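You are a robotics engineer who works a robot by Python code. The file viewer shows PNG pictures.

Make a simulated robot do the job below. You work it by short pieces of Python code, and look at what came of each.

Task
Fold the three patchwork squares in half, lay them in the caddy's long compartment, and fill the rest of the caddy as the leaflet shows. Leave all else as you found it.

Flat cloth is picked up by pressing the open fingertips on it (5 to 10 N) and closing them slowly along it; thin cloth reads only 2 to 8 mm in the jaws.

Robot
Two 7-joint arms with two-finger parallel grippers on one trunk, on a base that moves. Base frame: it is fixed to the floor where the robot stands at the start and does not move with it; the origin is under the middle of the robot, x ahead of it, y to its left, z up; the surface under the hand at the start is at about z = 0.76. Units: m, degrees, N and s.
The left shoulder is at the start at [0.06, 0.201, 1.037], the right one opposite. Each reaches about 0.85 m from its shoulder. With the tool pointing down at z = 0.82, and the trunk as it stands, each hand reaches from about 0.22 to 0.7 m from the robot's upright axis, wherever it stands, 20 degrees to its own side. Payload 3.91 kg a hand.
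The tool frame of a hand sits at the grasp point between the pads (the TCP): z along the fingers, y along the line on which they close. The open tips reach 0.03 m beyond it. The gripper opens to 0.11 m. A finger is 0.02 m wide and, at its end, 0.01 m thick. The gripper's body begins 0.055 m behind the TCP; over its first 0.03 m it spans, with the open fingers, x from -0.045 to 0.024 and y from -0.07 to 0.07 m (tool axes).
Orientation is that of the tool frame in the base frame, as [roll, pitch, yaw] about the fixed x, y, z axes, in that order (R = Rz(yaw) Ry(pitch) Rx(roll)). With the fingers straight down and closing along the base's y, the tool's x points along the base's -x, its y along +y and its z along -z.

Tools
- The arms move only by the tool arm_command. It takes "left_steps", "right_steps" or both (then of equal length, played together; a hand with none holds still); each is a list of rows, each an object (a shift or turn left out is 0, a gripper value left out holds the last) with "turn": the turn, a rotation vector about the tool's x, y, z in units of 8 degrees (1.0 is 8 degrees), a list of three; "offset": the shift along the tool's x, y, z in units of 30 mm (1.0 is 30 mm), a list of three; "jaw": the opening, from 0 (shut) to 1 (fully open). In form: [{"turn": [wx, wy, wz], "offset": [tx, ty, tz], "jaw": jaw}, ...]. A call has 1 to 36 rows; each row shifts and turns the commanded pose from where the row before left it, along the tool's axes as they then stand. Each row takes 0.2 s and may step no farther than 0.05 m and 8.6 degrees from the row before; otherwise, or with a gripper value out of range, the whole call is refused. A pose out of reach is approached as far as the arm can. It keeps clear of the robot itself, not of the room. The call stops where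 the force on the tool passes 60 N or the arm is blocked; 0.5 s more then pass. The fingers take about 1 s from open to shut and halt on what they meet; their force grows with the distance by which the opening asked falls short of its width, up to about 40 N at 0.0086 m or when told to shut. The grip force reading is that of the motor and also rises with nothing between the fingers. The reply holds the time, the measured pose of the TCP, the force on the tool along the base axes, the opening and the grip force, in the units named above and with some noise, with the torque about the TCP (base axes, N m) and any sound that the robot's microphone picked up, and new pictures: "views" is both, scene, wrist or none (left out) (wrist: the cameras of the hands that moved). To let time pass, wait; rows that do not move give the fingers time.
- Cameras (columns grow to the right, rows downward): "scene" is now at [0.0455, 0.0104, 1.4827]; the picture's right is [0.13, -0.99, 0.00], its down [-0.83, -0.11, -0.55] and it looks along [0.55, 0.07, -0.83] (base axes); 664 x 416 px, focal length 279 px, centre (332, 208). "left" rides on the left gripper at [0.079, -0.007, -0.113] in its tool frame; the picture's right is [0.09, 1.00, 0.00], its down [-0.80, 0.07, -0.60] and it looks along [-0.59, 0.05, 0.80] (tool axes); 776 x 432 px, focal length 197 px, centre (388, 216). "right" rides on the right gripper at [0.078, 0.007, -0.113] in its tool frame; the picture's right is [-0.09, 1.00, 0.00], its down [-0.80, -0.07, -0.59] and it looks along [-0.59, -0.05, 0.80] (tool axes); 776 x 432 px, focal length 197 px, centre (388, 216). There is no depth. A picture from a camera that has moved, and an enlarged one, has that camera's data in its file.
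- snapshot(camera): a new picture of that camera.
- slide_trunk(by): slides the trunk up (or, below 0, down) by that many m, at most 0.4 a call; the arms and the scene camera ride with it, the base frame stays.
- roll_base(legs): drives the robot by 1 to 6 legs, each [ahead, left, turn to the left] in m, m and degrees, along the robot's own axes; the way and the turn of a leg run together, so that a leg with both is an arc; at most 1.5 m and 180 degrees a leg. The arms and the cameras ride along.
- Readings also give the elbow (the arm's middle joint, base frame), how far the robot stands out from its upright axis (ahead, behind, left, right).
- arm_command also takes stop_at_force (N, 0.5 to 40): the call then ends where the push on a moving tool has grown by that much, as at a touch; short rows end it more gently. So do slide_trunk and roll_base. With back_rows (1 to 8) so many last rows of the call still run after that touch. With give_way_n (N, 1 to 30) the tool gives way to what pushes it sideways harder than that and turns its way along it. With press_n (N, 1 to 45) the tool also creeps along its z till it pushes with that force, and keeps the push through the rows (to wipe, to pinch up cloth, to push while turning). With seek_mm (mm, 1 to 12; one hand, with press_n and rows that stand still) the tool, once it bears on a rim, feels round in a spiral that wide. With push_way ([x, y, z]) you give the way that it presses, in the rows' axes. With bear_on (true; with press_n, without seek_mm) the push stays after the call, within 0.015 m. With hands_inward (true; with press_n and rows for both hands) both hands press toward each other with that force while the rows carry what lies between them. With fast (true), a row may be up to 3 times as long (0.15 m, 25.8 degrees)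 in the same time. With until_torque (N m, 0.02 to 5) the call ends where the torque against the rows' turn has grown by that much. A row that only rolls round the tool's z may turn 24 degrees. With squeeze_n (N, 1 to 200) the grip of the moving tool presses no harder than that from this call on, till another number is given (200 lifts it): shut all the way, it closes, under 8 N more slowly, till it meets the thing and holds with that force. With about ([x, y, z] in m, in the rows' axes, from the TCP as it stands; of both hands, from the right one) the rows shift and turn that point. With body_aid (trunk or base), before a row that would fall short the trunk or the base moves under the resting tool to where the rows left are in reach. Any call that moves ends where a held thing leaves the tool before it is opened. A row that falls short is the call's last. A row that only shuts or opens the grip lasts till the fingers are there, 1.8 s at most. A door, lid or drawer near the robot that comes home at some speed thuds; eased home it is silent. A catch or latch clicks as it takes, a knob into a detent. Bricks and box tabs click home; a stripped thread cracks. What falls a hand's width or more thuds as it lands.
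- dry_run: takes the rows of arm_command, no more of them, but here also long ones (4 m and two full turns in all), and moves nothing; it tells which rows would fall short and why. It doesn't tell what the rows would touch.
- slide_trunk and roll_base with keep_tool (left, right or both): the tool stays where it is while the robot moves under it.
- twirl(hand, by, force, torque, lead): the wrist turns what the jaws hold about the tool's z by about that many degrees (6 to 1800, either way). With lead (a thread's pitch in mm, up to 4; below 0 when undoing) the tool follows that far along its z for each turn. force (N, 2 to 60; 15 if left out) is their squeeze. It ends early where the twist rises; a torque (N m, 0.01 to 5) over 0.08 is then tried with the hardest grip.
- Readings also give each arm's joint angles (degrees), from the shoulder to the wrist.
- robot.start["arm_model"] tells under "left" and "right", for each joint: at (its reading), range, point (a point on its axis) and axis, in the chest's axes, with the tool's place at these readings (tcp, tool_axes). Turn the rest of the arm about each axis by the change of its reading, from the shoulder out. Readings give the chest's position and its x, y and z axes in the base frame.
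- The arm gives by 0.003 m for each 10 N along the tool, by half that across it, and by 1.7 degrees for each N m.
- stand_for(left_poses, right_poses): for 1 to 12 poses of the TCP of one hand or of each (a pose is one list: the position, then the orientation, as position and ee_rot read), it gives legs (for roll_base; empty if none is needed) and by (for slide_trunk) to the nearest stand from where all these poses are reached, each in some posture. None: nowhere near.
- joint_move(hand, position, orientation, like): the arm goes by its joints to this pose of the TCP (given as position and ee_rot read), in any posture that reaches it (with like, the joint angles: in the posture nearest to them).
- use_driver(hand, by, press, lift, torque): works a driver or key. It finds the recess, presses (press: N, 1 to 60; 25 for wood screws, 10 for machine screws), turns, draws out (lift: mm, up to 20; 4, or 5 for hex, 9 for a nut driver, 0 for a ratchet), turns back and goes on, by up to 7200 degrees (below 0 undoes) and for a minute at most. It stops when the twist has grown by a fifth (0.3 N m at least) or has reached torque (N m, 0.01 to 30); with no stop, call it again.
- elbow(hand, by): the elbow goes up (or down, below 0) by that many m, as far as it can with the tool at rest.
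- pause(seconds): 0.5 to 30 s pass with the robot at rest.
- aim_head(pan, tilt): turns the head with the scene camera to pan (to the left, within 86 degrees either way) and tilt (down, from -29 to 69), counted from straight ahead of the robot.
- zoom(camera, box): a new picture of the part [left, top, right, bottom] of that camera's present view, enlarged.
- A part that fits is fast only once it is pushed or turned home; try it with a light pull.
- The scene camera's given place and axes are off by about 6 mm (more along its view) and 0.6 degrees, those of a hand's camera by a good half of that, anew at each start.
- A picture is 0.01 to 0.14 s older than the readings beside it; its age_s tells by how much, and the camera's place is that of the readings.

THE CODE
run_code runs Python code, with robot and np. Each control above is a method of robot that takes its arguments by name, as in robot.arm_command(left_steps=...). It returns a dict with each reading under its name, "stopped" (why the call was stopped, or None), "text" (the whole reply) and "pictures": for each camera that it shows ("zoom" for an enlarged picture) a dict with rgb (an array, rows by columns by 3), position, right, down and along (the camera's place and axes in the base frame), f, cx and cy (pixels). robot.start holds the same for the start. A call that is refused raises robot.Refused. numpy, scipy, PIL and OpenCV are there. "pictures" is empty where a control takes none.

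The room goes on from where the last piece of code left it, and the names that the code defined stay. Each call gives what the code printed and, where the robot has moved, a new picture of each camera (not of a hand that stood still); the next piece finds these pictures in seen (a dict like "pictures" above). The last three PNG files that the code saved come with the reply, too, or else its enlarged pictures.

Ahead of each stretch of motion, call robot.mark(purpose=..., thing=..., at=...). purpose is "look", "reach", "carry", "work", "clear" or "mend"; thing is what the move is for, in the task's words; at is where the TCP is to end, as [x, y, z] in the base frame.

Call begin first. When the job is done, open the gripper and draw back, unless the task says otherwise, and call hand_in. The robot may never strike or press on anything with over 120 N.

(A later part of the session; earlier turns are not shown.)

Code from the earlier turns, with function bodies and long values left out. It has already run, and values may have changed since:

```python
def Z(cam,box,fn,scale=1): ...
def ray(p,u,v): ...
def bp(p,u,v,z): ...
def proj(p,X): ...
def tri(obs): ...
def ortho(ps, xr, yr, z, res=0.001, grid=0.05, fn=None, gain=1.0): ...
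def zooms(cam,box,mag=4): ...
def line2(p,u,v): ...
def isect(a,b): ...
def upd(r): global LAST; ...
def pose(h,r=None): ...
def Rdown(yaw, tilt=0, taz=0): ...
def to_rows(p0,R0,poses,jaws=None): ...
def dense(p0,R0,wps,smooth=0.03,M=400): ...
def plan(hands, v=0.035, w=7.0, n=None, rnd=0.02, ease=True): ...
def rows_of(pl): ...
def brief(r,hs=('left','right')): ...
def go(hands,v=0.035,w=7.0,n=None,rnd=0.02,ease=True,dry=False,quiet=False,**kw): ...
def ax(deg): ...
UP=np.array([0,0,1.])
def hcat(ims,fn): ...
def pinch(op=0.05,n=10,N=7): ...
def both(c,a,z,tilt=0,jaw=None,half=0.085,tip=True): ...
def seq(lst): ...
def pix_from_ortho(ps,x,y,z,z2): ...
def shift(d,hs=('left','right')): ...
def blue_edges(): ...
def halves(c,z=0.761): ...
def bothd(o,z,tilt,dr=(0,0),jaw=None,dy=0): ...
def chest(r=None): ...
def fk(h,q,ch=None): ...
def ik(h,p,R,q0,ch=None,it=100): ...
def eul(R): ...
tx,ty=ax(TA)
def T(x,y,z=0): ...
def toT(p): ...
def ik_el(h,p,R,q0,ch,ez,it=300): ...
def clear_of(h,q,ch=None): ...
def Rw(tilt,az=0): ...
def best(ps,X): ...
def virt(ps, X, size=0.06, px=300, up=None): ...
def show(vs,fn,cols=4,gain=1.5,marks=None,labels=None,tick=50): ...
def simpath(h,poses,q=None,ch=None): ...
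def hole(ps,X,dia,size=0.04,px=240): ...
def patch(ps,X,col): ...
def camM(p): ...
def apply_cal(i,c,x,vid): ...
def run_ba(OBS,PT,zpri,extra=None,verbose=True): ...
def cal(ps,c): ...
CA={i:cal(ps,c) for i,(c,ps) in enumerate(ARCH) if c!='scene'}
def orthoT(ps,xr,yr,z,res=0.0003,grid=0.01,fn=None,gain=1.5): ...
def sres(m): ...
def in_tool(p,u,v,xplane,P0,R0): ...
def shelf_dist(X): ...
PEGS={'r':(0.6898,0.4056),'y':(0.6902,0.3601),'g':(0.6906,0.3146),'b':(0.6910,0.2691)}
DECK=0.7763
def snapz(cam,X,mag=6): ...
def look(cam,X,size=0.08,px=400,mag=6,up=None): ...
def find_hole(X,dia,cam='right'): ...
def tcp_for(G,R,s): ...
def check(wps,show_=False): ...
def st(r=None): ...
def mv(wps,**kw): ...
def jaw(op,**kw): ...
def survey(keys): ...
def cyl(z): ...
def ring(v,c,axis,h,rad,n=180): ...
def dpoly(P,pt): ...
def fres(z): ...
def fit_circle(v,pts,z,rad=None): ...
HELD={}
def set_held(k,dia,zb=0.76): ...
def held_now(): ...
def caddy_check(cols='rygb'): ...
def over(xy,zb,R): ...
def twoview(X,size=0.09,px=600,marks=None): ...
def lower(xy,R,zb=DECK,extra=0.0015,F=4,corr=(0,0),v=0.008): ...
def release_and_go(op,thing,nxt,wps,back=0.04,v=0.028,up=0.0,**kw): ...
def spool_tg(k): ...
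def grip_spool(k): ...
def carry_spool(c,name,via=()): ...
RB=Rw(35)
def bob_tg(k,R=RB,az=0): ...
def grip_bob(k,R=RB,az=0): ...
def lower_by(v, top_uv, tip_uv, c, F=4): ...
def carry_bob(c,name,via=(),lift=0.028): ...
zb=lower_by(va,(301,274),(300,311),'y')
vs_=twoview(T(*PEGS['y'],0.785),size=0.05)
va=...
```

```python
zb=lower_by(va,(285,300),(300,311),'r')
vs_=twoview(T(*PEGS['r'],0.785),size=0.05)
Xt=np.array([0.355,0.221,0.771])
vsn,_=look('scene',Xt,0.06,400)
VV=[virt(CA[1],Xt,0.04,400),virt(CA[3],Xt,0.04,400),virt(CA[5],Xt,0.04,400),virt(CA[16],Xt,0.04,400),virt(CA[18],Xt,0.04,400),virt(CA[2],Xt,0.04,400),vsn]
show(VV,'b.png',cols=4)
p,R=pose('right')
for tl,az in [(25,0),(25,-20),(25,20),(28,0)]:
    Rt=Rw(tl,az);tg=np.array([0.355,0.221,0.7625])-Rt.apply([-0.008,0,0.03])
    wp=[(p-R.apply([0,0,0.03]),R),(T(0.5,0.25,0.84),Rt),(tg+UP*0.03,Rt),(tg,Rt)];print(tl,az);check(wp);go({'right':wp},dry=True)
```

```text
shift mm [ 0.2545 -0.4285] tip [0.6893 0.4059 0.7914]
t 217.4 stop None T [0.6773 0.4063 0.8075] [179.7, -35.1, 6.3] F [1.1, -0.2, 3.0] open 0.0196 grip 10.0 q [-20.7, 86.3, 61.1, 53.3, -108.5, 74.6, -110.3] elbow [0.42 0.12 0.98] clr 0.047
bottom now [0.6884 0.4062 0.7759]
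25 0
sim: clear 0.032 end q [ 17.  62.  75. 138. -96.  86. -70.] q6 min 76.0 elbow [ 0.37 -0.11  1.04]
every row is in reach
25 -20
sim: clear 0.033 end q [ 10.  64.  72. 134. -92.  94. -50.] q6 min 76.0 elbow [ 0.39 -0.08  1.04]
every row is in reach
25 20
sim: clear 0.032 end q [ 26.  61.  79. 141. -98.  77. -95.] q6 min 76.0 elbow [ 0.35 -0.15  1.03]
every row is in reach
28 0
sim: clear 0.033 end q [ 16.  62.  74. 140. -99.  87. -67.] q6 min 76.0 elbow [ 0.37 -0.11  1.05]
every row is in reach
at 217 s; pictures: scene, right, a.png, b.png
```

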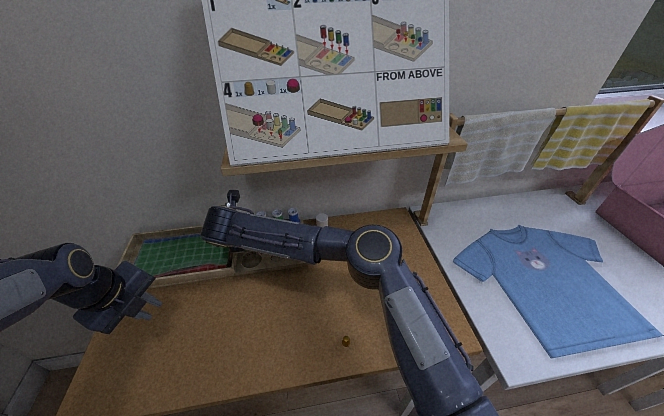

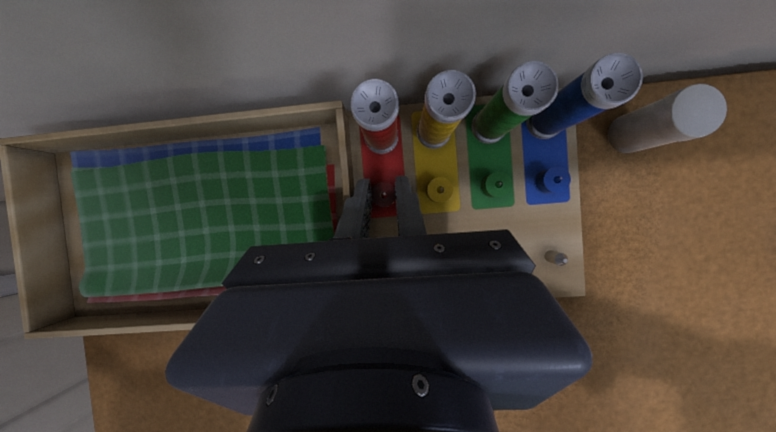

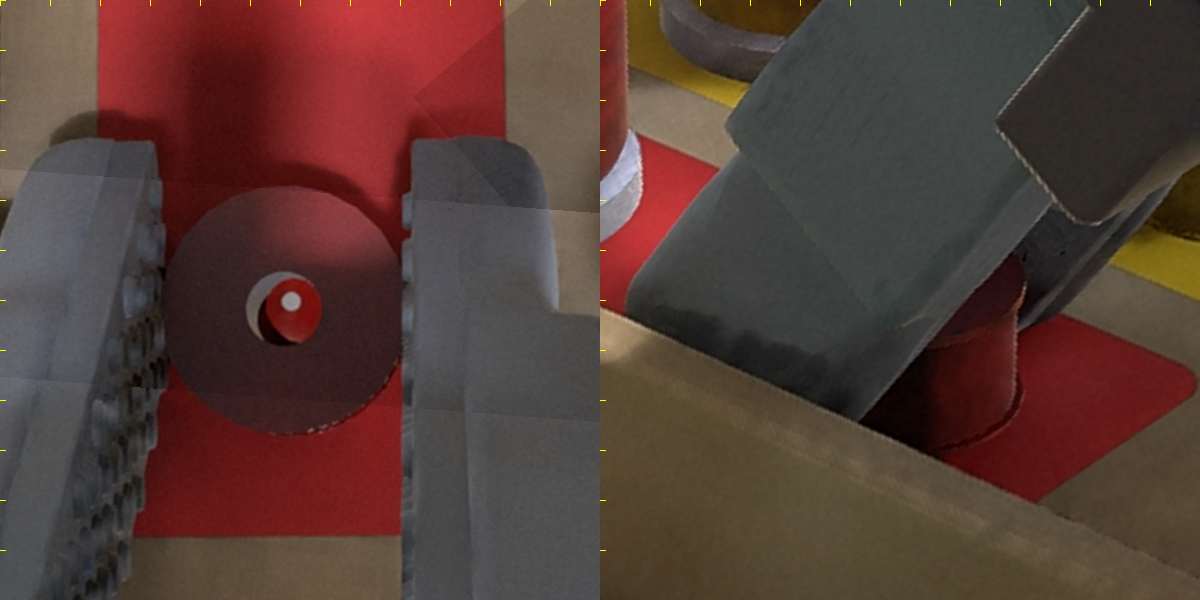

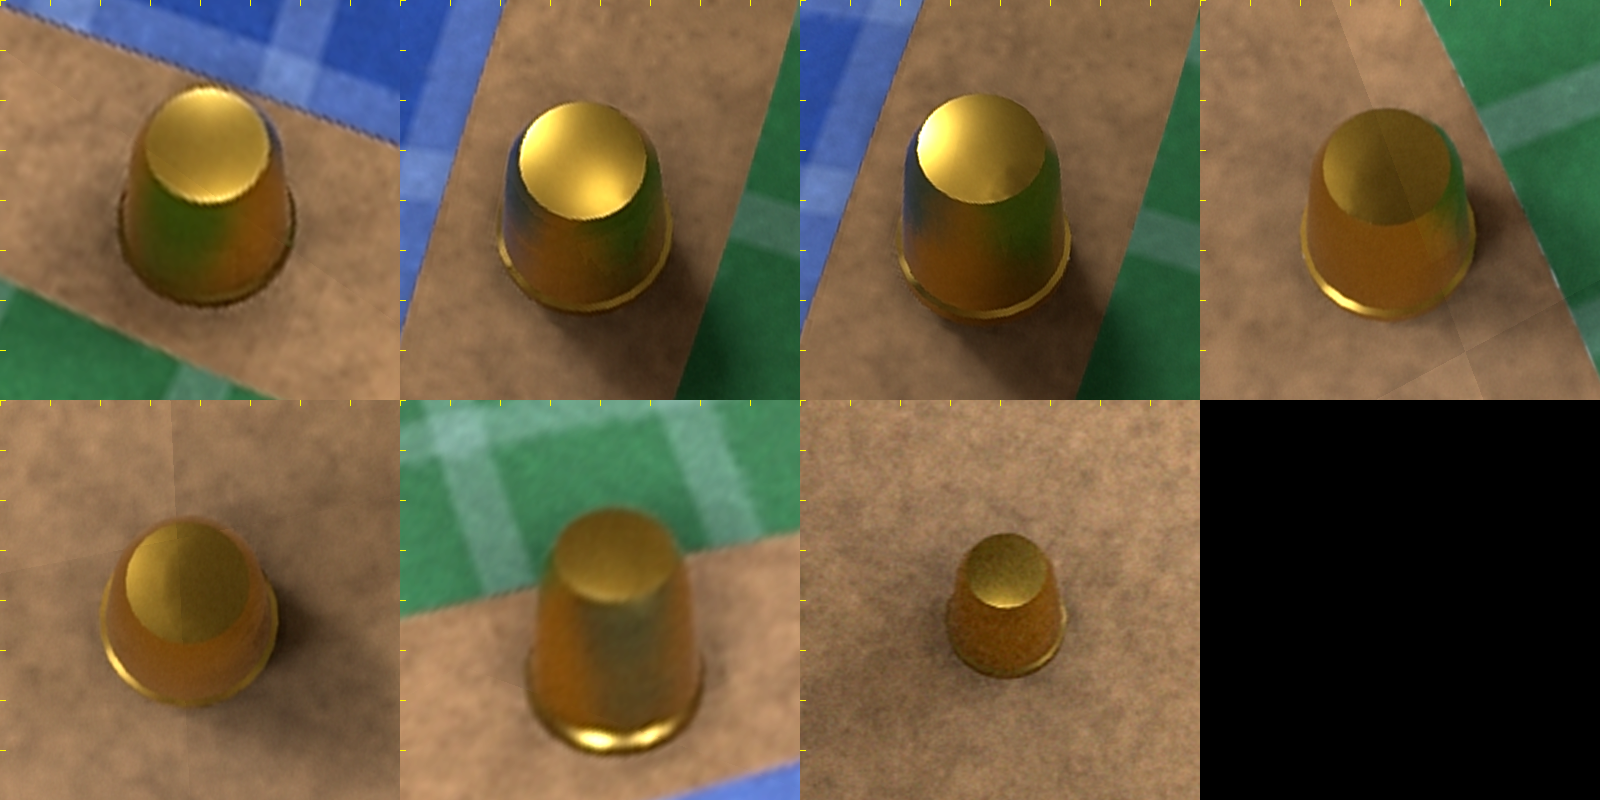

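```python
Xth,e=tri([(VV[0],208,145),(VV[1],183,161),(VV[2],181,149),(VV[3],187,166),(VV[4],188,182),(VV[5],215,155),(VV[6],207,171)]);print(Xth,toT(Xth),e)
RT=Rw(28)
def th_tg(X): return np.array([X[0],X[1],0.7620])-0.002*tx-0.0005*ty-RT.apply([-0.01,0,0.03])
tg=th_tg(Xth);pre=tg+UP*0.034
if zb<DECK+0.0015:
    r=release_and_go(0.0235,'red bobbin','thimble',[(T(0.58,0.36,0.842),Rw(33),0.034),(pre+0.03*tx+0.025*ty+UP*0.008,RT),(pre,RT)],back=0.032,v=0.034)
    va,_=look('right',Xth,0.06,600,up=tx);show([va],'a.png',marks=[Xth])
```

```text
[0.3553 0.2194 0.7808] [0.3769 0.1798 0.7808] [0.0004, 0.0001, 0.0002, 0.0006, 0.0005, 0.001, 0.0005]
opened 0.0238 [-0.1, 0.1, 0.4]
sim: clear 0.033 end q [ 17.  57.  82. 139. -91.  88. -71.] q6 min 76.0 elbow [ 0.36 -0.12  1.06]
t 222.6 stop None T [0.3702 0.1792 0.8258] [-180.0, -28.0, 6.4] F [0.2, 0.1, 0.5] open 0.0337 grip 0.0 q [17.6, 58.9, 82.6, 138.8, -91.6, 89.5, -71.5] elbow [ 0.36 -0.12  1.06] clr 0.162
at 223 s; pictures: scene, right, a.png
```

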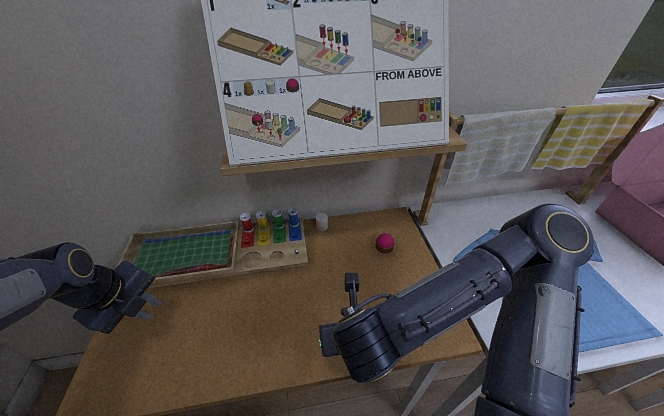

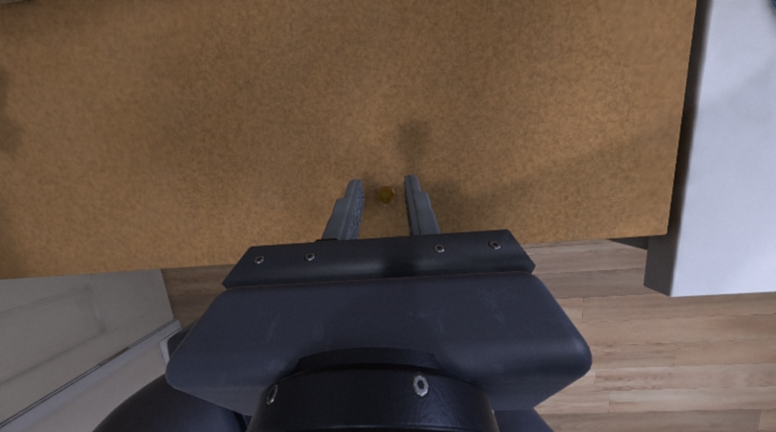

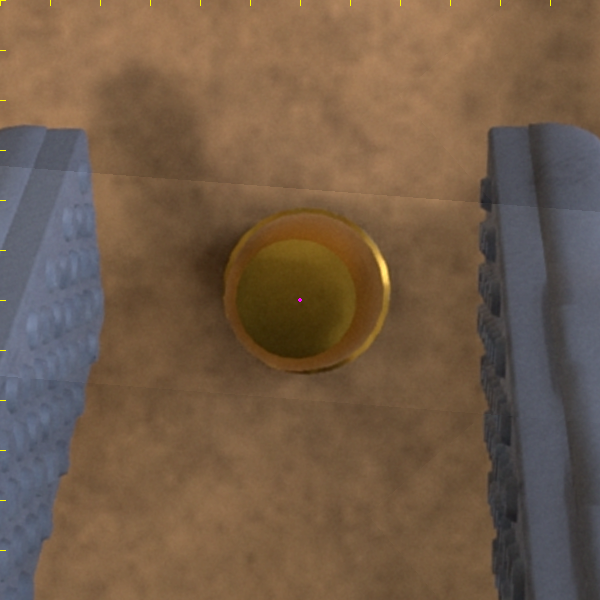

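```python
Xth=bp(va,296,298,0.7808);print(toT(Xth),toT(bp(va,307,291,0.761)))
tg=th_tg(Xth);m=tg+UP*0.018
r=mv([(m,RT),(tg,RT)],v=0.011,rnd=0.003,stop_at_force=3)
if r['stopped'] is None:
    r=jaw(0,squeeze_n=10)
va,_=look('right',Xth,0.05,600,up=tx);show([va],'a.png',marks=[Xth])
```

```text
[0.3771 0.1802 0.7808] [0.377  0.1801 0.761 ]
t 224.3 stop None T [0.3701 0.18   0.7934] [-180.0, -28.0, 6.3] F [0.0, 0.0, 0.4] open 0.0337 grip 0.0 q [16.5, 63.1, 75.5, 140.6, -99.2, 88.6, -67.8] elbow [ 0.37 -0.11  1.04] clr 0.151
t 226.3 stop None T [0.37   0.1791 0.7936] [-179.7, -28.1, 6.2] F [0.4, 0.6, 2.2] open 0.0166 grip 10.3 q [16.9, 62.9, 75.7, 140.8, -99.3, 88.2, -67.8] elbow [ 0.37 -0.11  1.04] clr 0.152
at 226 s; pictures: scene, right, a.png
```

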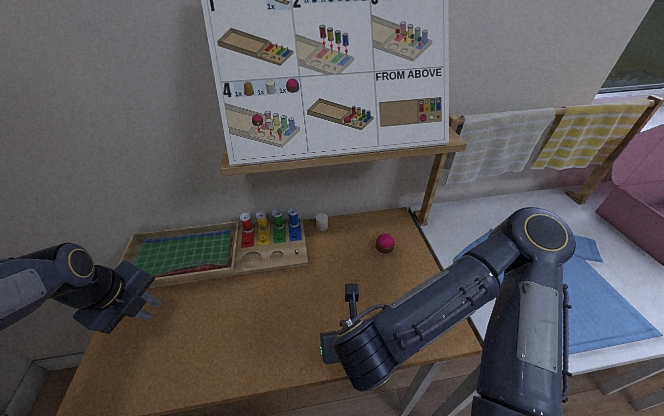

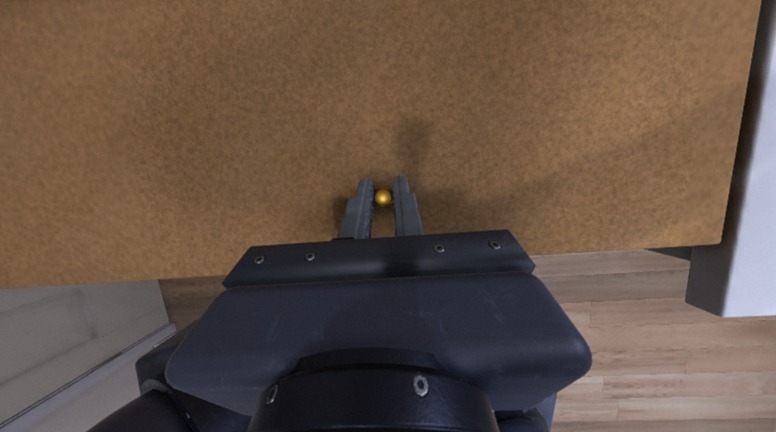

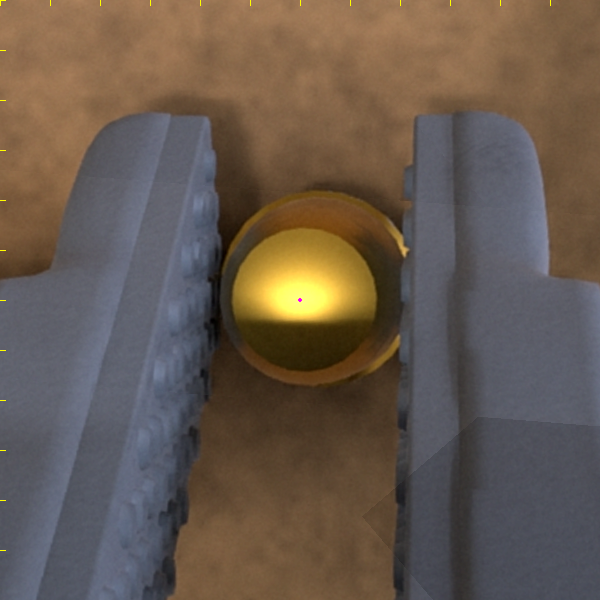

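```python
h=bp(va,305,299,0.7808);b=bp(va,317,288,0.761);print(toT(h),toT(b))
p,R=pose('right');HELD.update(hole=R.inv().apply(h-p),bot=R.inv().apply(np.array([b[0],b[1],0.76])-p))
PTH=(0.6263,0.269)
hov=over(PTH,0.7955,RT)
robot.mark(purpose='carry',thing='thimble',at=list(over(PTH,DECK,RT)))
wp=[(p+UP*0.03+0.005*tx,RT),(hov-0.04*tx-0.012*ty+UP*0.006,RT),(hov,RT)];check(wp)
mv(wp,v=0.028,rnd=0.015)
p,R=pose('right');print('bottom',toT(p+R.apply(HELD['bot'])))
va,vb=twoview(T(*PTH,0.80),size=0.05,marks=[T(*PTH,0.7915),p+R.apply(HELD['bot']),p+R.apply(HELD['hole'])])
```

```text
[0.3772 0.1798 0.7808] [0.3772 0.18   0.761 ]
sim: clear 0.029 end q [   2.   74.   68.   84. -102.   81. -108.] q6 min 81.0 elbow [ 0.42 -0.03  1.01]
t 229.2 stop None T [0.6192 0.2682 0.8283] [-179.9, -27.8, 5.8] F [0.2, -0.3, 0.5] open 0.0166 grip 10.6 q [2.5, 73.6, 68.4, 84.5, -102.0, 81.5, -107.3] elbow [ 0.42 -0.03  1.01] clr 0.030
bottom [0.6262 0.269  0.7947]
at 229 s; pictures: scene, right, a.png
```

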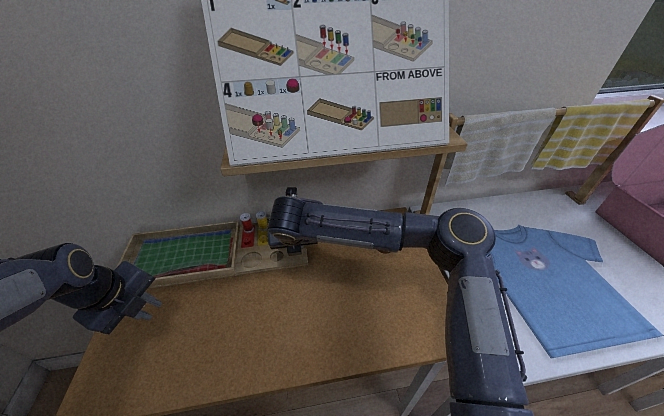

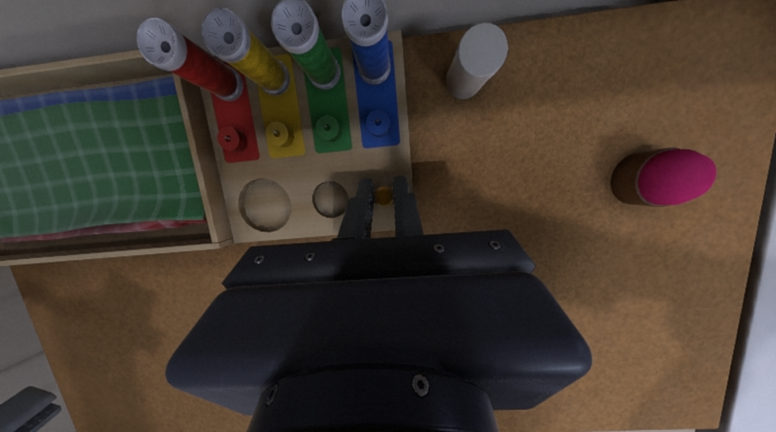

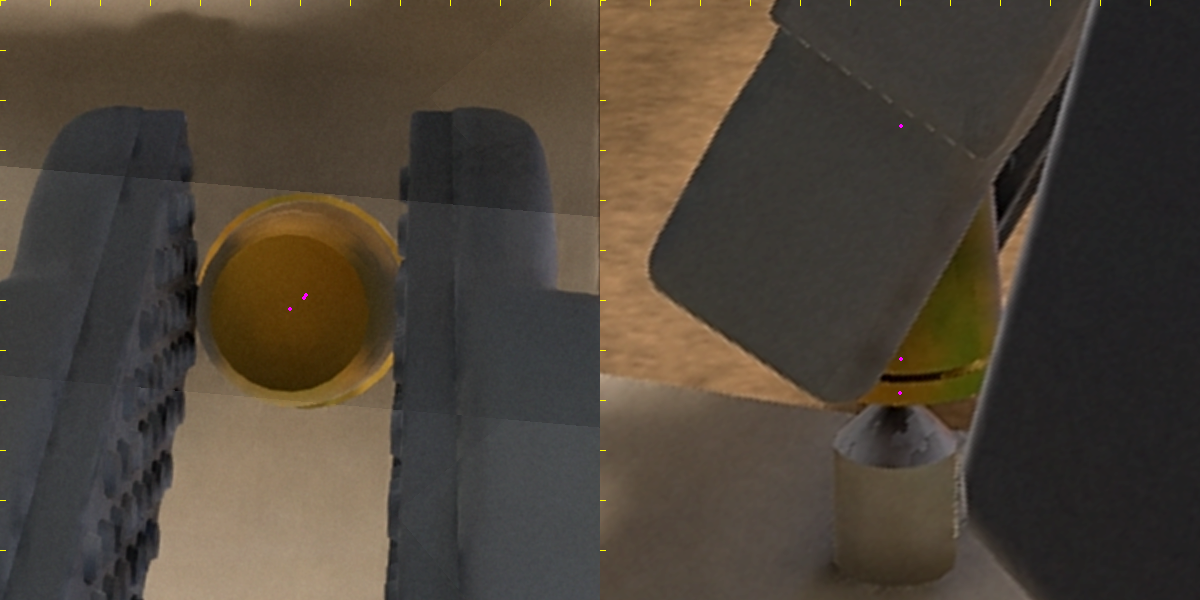

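```python
r=lower(PTH,RT,extra=0.0012)
p,R=pose('right');zb=(p+R.apply(HELD['bot']))[2]
vs_=twoview(T(*PTH,0.787),size=0.05);show(list(vs_),'b.png',cols=2,gain=1.6)
VC=[virt(CA[i],T(0.735,0.19,0.785),0.08,400) for i in (20,18,19)]
Xc,e=tri([(VC[0],221,160),(VC[1],220,162),(VC[2],240,127)]);print(toT(Xc),e)
RC=Rw(45)
def case_tg(X): return tcp_for(np.array([X[0],X[1],Xc[2]-0.009])-0.0005*ty,RC,0.018)
tg=case_tg(Xc);pre=tg-RC.apply([0,0,0.03])+UP*0.012
if zb<DECK+0.0015:
    r=release_and_go(0.026,'thimble','white needle case',[(T(0.635,0.225,0.85),Rw(38),0.05),(pre,RC)],back=0.032,v=0.022)
    va,_=look('right',Xc,0.07,700,up=tx);show([va],'a.png',marks=[Xc])
```

```text
t 230.4 stop None T [0.6198 0.2678 0.8096] [-179.9, -28.4, 6.3] F [0.2, -0.2, 0.7] open 0.0166 grip 10.2 q [3.1, 74.7, 66.5, 85.6, -103.7, 79.3, -106.2] elbow [ 0.42 -0.03  1.  ] clr 0.046
bottom now [0.6271 0.2687 0.776 ]
[0.7278 0.1858 0.8023] [0.0004, 0.0007, 0.0003]
opened 0.0256 [0.2, 0.2, 0.2]
sim: clear 0.034 end q [  13.   70.   65.   87. -118.   67. -109.] q6 min 67.0 elbow [ 0.4  -0.09  1.01]
t 233.4 stop None T [0.6937 0.1847 0.8387] [179.9, -44.9, 6.3] F [0.0, 0.2, 0.1] open 0.0506 grip 0.1 q [13.7, 70.5, 65.8, 87.3, -118.2, 67.5, -109.0] elbow [ 0.4  -0.09  1.  ] clr 0.040
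at 233 s; pictures: scene, right, b.png, a.png
```

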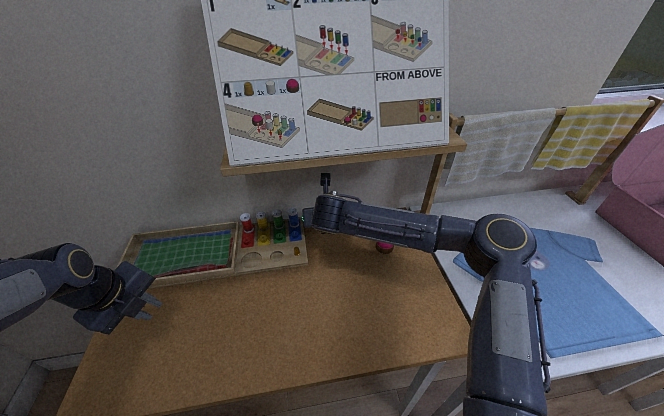

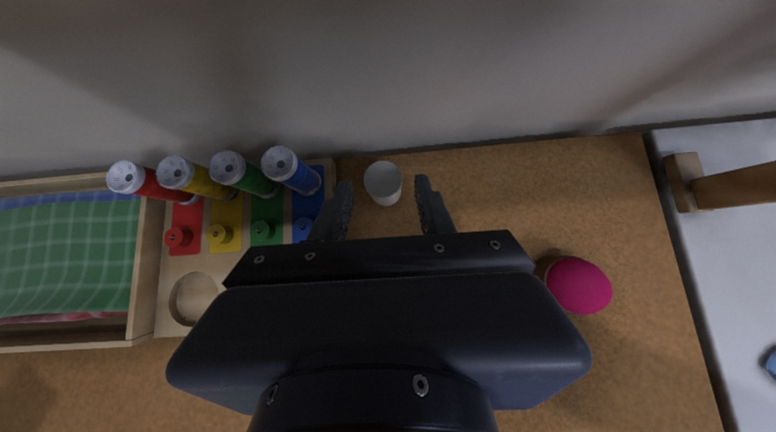

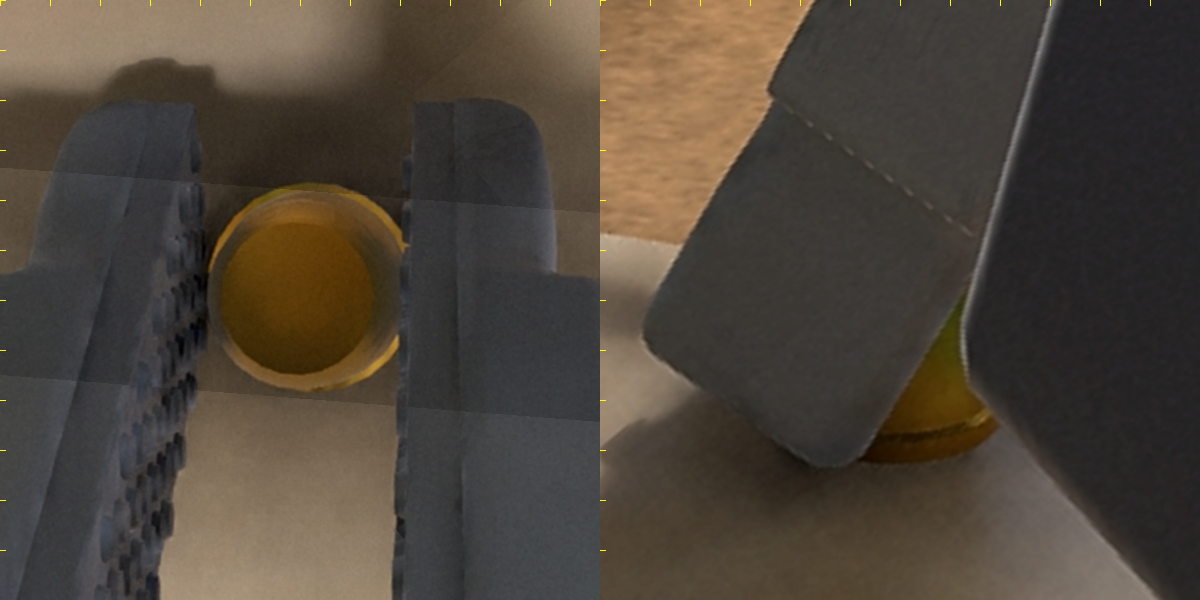

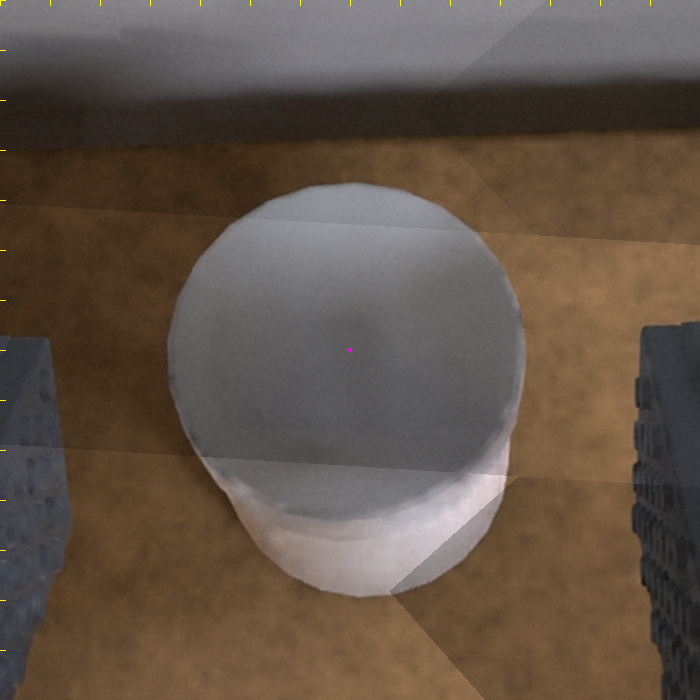

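```python
Xc=bp(va,346,353,Xc[2]);print(toT(Xc))
tg=case_tg(Xc)
r=mv([(tg,RC)],v=0.011,stop_at_force=3)
if r['stopped'] is None:
    r=jaw(0,squeeze_n=10)
va,_=look('right',Xc,0.06,600,up=tx);show([va],'a.png',marks=[Xc])
```

```text
[0.7275 0.1862 0.8023]
t 235.6 stop None T [0.7156 0.1858 0.8065] [179.9, -44.9, 6.3] F [-0.3, -0.3, 0.5] open 0.0506 grip 0.0 q [12.9, 74.7, 63.5, 82.5, -121.1, 64.3, -109.9] elbow [ 0.41 -0.08  0.98] clr 0.066
t 237.1 stop None T [0.7156 0.1858 0.8067] [-179.6, -45.0, 5.9] F [0.1, 0.1, 0.0] open 0.0347 grip 8.9 q [13.1, 74.6, 63.5, 82.7, -121.1, 64.0, -109.6] elbow [ 0.4  -0.08  0.98] clr 0.066
at 237 s; pictures: scene, right, a.png
```

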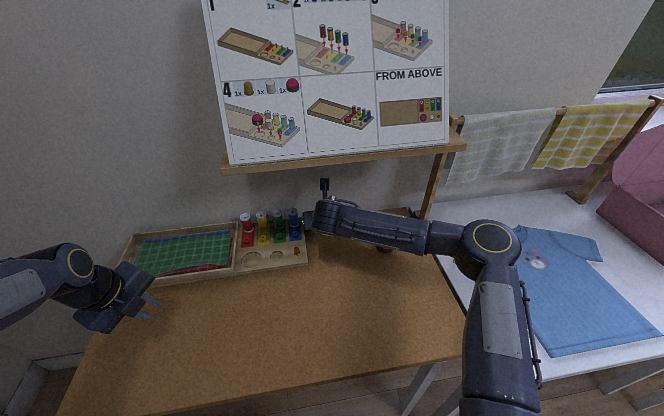

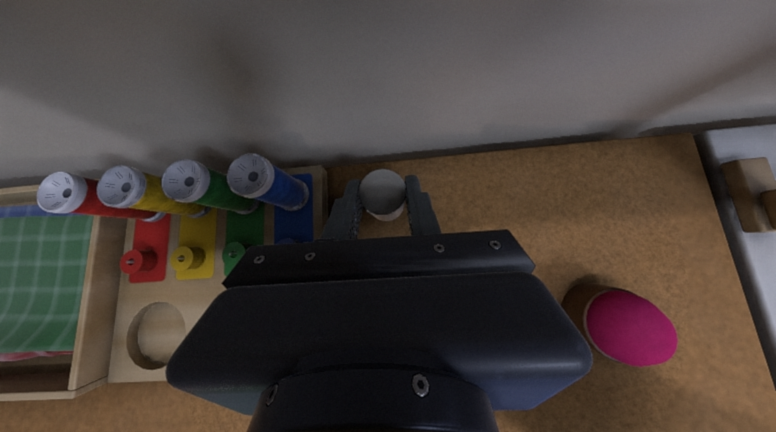

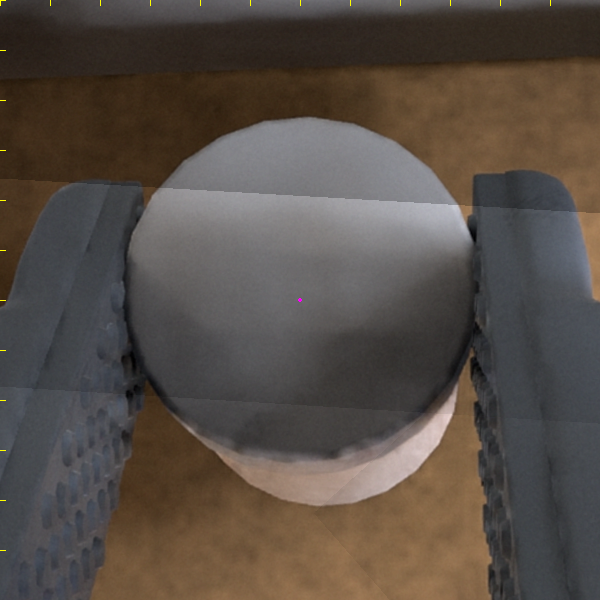

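```python
h=bp(va,303,291,Xc[2]);print(toT(h))
p,R=pose('right');HELD.update(hole=R.inv().apply(h-p),bot=R.inv().apply(np.array([h[0],h[1],0.76])-p))
WC=(0.6260,0.3235)
hov=over(WC,0.7805,RC)
robot.mark(purpose='carry',thing='white needle case',at=list(over(WC,0.7665,RC)))
wp=[(p+UP*0.022-0.008*tx,RC),(T(0.638,0.21,0.853),RC),(hov+UP*0.026-0.008*ty,RC),(hov,RC)];check(wp)
mv(wp,v=0.022,rnd=0.012)
p,R=pose('right');print('bottom',toT(p+R.apply(HELD['bot'])))
circ=lambda c,z,rad,n=24:[T(c[0]+rad*np.cos(a),c[1]+rad*np.sin(a),z) for a in np.linspace(0,2*np.pi,n,endpoint=False)]
bb=toT(p+R.apply(HELD['bot']))
va,vb=twoview(T(*WC,0.795),size=0.075,marks=circ(WC,DECK,0.0185)+[p+R.apply(HELD['bot']),p+R.apply(HELD['hole'])])
```

```text
[0.7284 0.1859 0.8023]
sim: clear 0.045 end q [  -4.   77.   63.   90. -121.   80.  -91.] q6 min 65.0 elbow [0.43 0.02 1.  ]
t 240.6 stop None T [0.6128 0.324  0.8268] [179.6, -45.0, 6.5] F [0.1, -0.1, 0.2] open 0.0347 grip 8.7 q [-4.8, 76.1, 62.5, 90.3, -120.7, 80.0, -90.8] elbow [0.42 0.02 1.01] clr 0.086
bottom [0.6257 0.3237 0.7801]
at 241 s; pictures: scene, right, a.png
```

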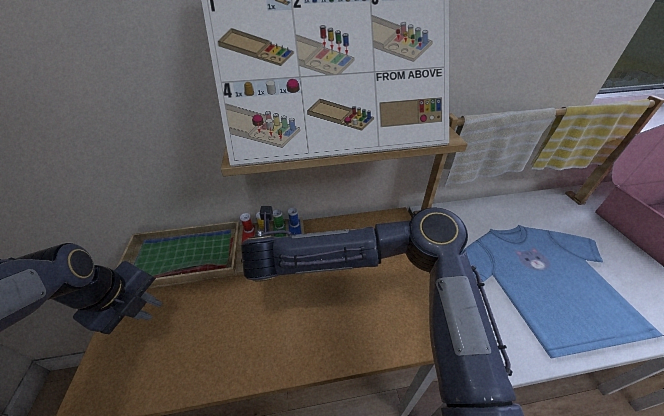

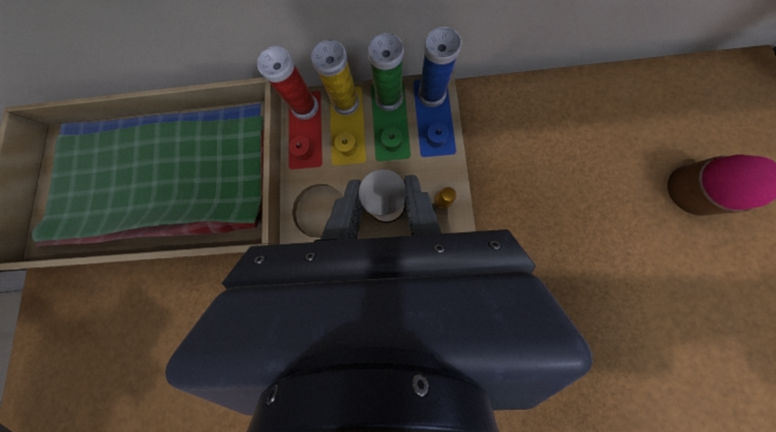

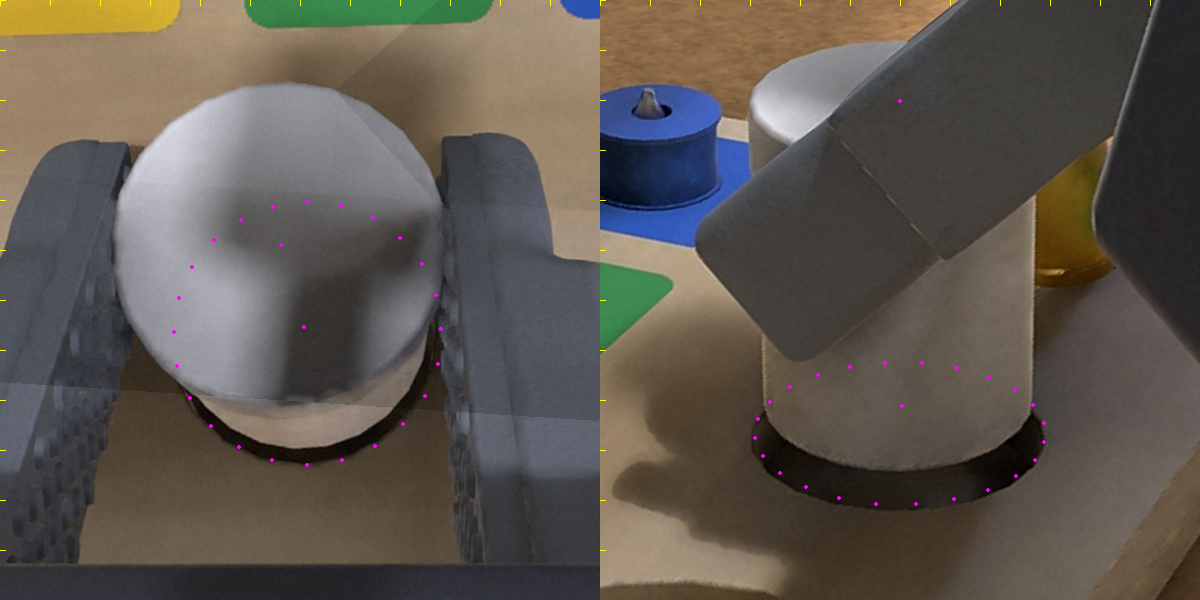

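```python
r=lower(WC,RC,zb=0.7665,extra=0.002,v=0.005)
p,R=pose('right');zb=(p+R.apply(HELD['bot']))[2]
vs_=twoview(T(*WC,0.785),size=0.075);show(list(vs_),'b.png',cols=2,gain=1.6)
VPn=[virt(CA[i],T(0.625,0.02,0.778),0.08,400) for i in (20,7,8)]
Xp,e=tri([(VPn[0],215,203),(VPn[1],214,207),(VPn[2],190,203)]);print(toT(Xp),e)
RP=Rw(30)
def pin_tg(X): return np.array([X[0],X[1],0.7725])-0.005*tx-0.0005*ty-RP.apply([-0.01,0,0.03])
tg=pin_tg(Xp);pre=tg+UP*0.036-0.004*tx
if zb<0.769:
    r=release_and_go(0.043,'white needle case','pincushion',[(T(0.585,0.27,0.852),Rw(40),0.068),(pre+0.03*ty+UP*0.006,RP),(pre,RP)],back=0.036,up=0.004,v=0.03)
    va,_=look('right',Xp,0.09,720,up=tx);show([va],'a.png',marks=[Xp])
```

```text
t 242.4 stop stopped in row 5 (right hand): the force on the tool changed by as much as was asked; the commanded pose now lies on the row's line, as far along as the tool got T [0.613  0.3226 0.8147] [-179.7, -45.0, 6.0] F [0.2, -0.1, 0.8] open 0.0347 grip 9.1 q [-3.8, 77.5, 62.4, 90.9, -122.5, 79.7, -90.0] elbow [0.43 0.01 1.  ] clr 0.098
bottom now [0.6259 0.3227 0.768 ]
[0.6214 0.0201 0.7797] [0.0001, 0.0006, 0.0006]
opened 0.0427 [0.1, -0.1, 0.3]
sim: clear 0.037 end q [  42.   61.   79.  101.  -97.   71. -129.] q6 min 71.0 elbow [ 0.29 -0.21  1.01]
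t 246.7 stop None T [0.6056 0.0196 0.8388] [180.0, -30.0, 5.9] F [0.2, 0.1, 0.4] open 0.0677 grip 0.0 q [42.1, 60.5, 78.9, 101.0, -97.5, 71.4, -128.2] elbow [ 0.29 -0.21  1.01] clr 0.040
at 247 s; pictures: scene, right, b.png, a.png
```

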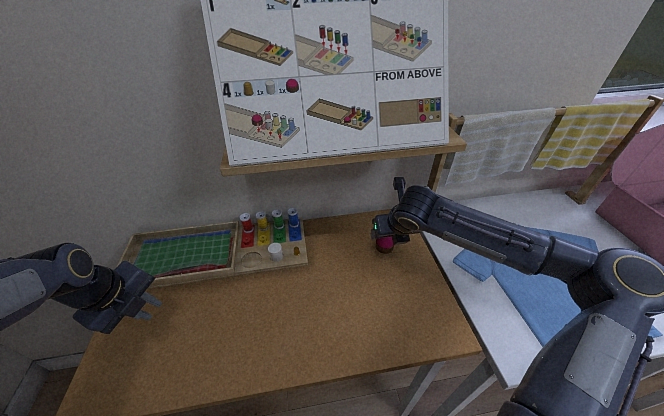

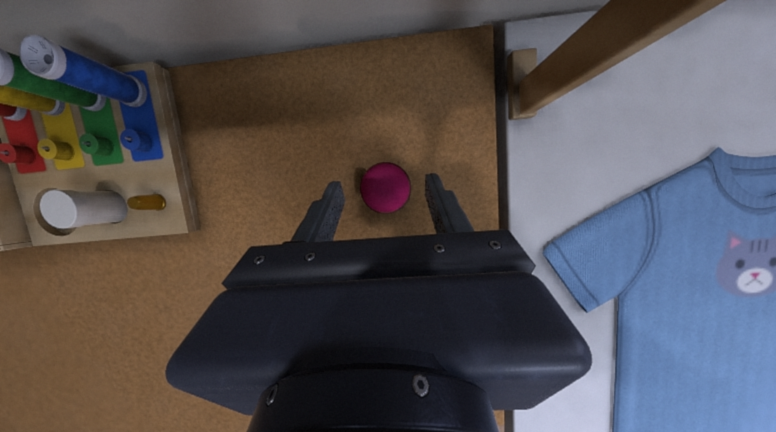

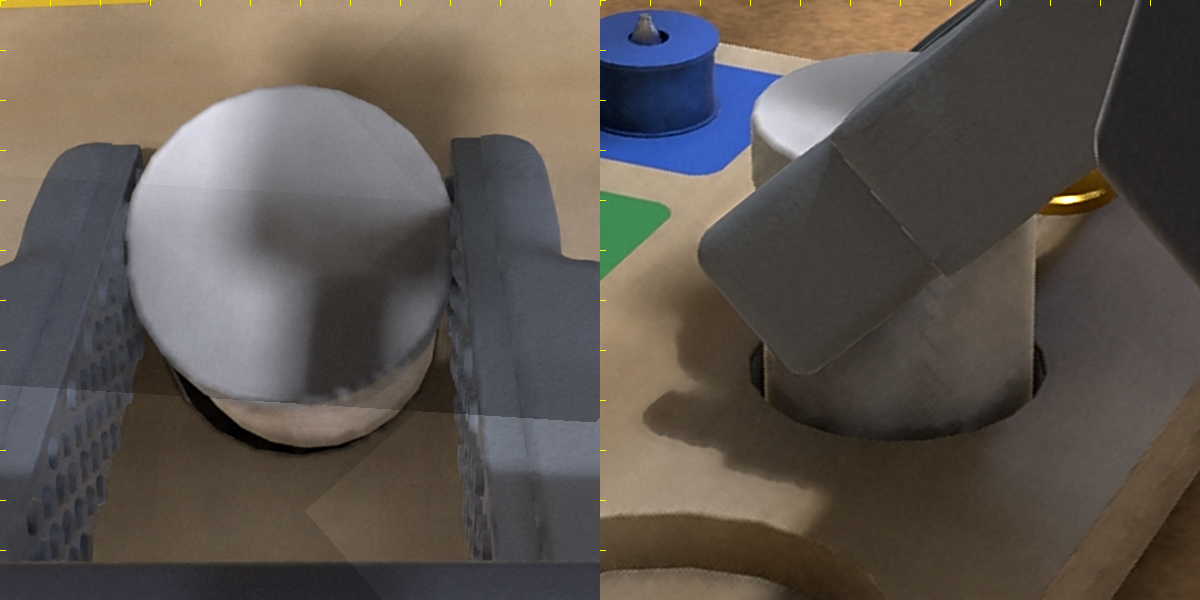

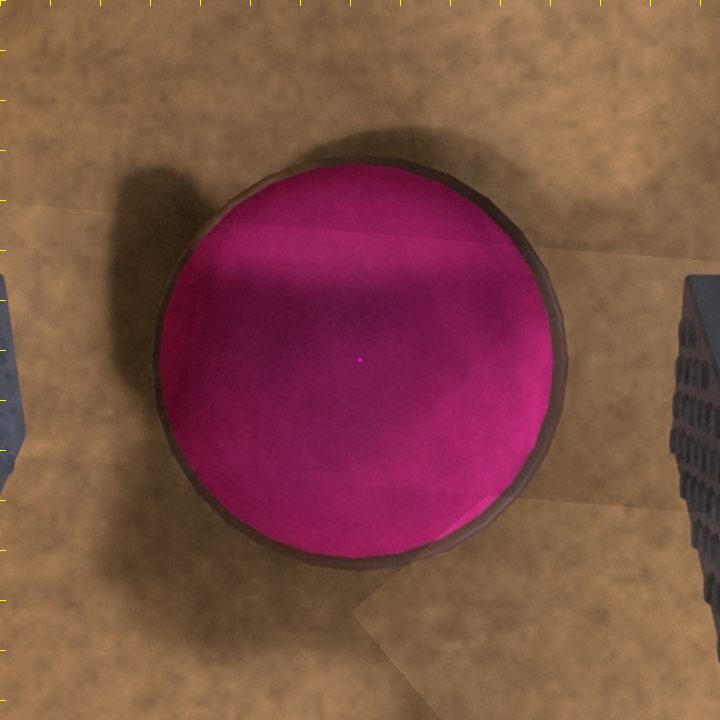

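```python
Xp=bp(va,360,363,0.78);print(toT(Xp))
def pin_tg(X): return np.array([X[0],X[1],0.7705])-0.003*tx-0.0005*ty-RP.apply([-0.01,0,0.03])
tg=pin_tg(Xp)
r=mv([(tg+UP*0.02,RP),(tg,RP)],v=0.011,rnd=0.003,stop_at_force=3)
if r['stopped'] is None:
    r=jaw(0,squeeze_n=12)
va,_=look('right',Xp,0.08,640,up=tx);show([va],'a.png',marks=[Xp])
```

```text
[0.621  0.0201 0.78  ]
t 248.7 stop None T [0.6123 0.0194 0.8019] [180.0, -29.9, 6.4] F [0.1, -0.3, 0.4] open 0.0677 grip 0.0 q [42.3, 64.3, 75.3, 101.0, -102.0, 68.5, -127.5] elbow [ 0.3  -0.21  0.99] clr 0.062
t 250.4 stop None T [0.6119 0.0199 0.8019] [180.0, -29.9, 6.4] F [0.2, 0.0, 0.5] open 0.0502 grip 10.3 q [42.2, 64.2, 75.1, 101.1, -102.0, 68.4, -127.3] elbow [ 0.3  -0.21  0.99] clr 0.062
at 250 s; pictures: scene, right, a.png
```

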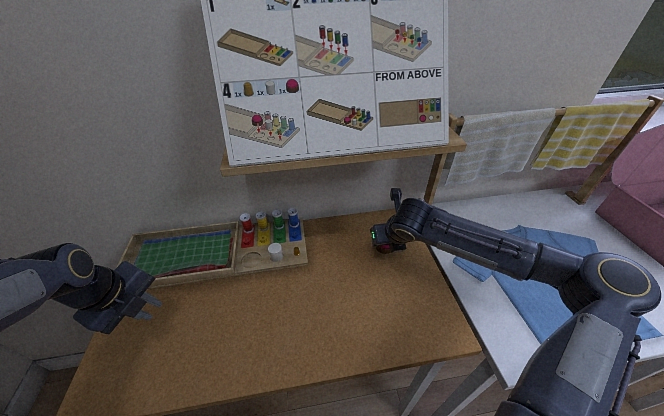

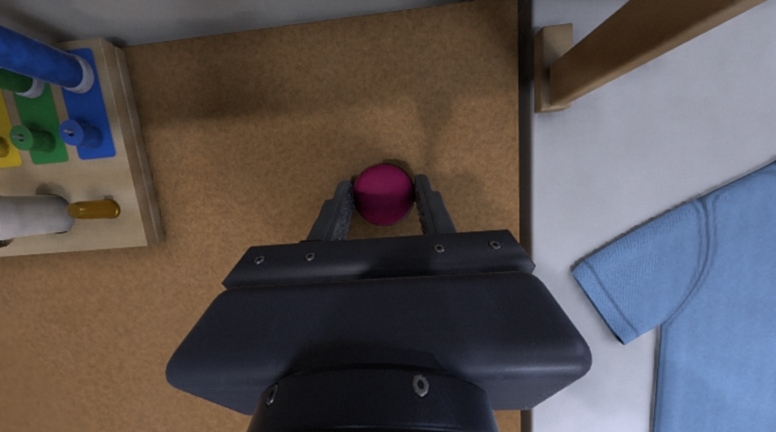

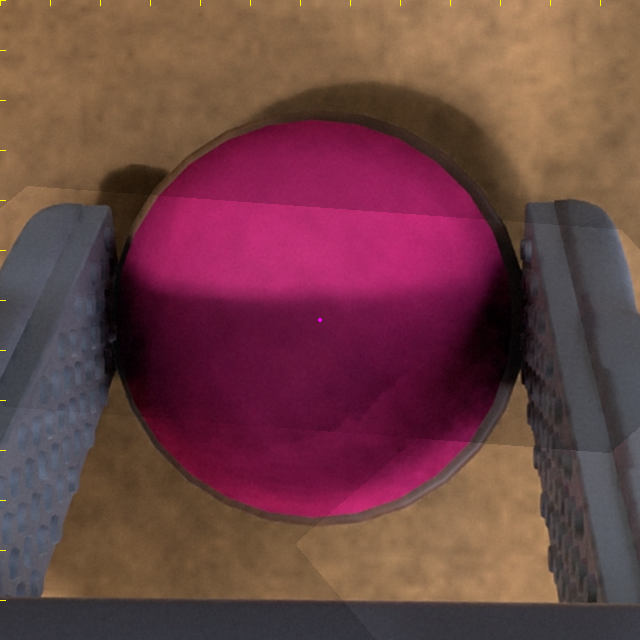

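```python
h=bp(va,320,318,0.78);print(toT(h))
p,R=pose('right');HELD.update(hole=R.inv().apply(h-p),bot=R.inv().apply(np.array([h[0],h[1],0.76])-p))
WP=(0.6254,0.3911)
hov=over(WP,0.7835,RP)
robot.mark(purpose='carry',thing='pincushion',at=list(over(WP,0.768,RP)))
wp=[(p+UP*0.025+0.01*ty,RP),(T(0.598,0.18,0.859),RP),(T(0.606,0.386,0.859),RP),(hov+UP*0.014,RP),(hov,RP)];check(wp)
mv(wp,v=0.028,rnd=0.01)
p,R=pose('right');print('bottom',toT(p+R.apply(HELD['bot'])))
va,vb=twoview(T(*WP,0.79),size=0.095,px=700,marks=circ(WP,DECK,0.0273)+[p+R.apply(HELD['bot']),p+R.apply(HELD['hole'])])
```

```text
[0.6212 0.0201 0.78  ]
sim: clear 0.028 end q [ -16.   82.   65.   67. -105.   82. -104.] q6 min 70.0 elbow [0.43 0.09 1.  ]
t 254.6 stop None T [0.616  0.3909 0.8259] [-179.9, -30.2, 6.2] F [-0.2, 0.0, -0.1] open 0.05 grip 9.7 q [-16.0, 81.6, 65.3, 68.4, -105.1, 82.4, -103.9] elbow [0.43 0.09 1.  ] clr 0.042
bottom [0.6255 0.391  0.784 ]
at 255 s; pictures: scene, right, a.png
```

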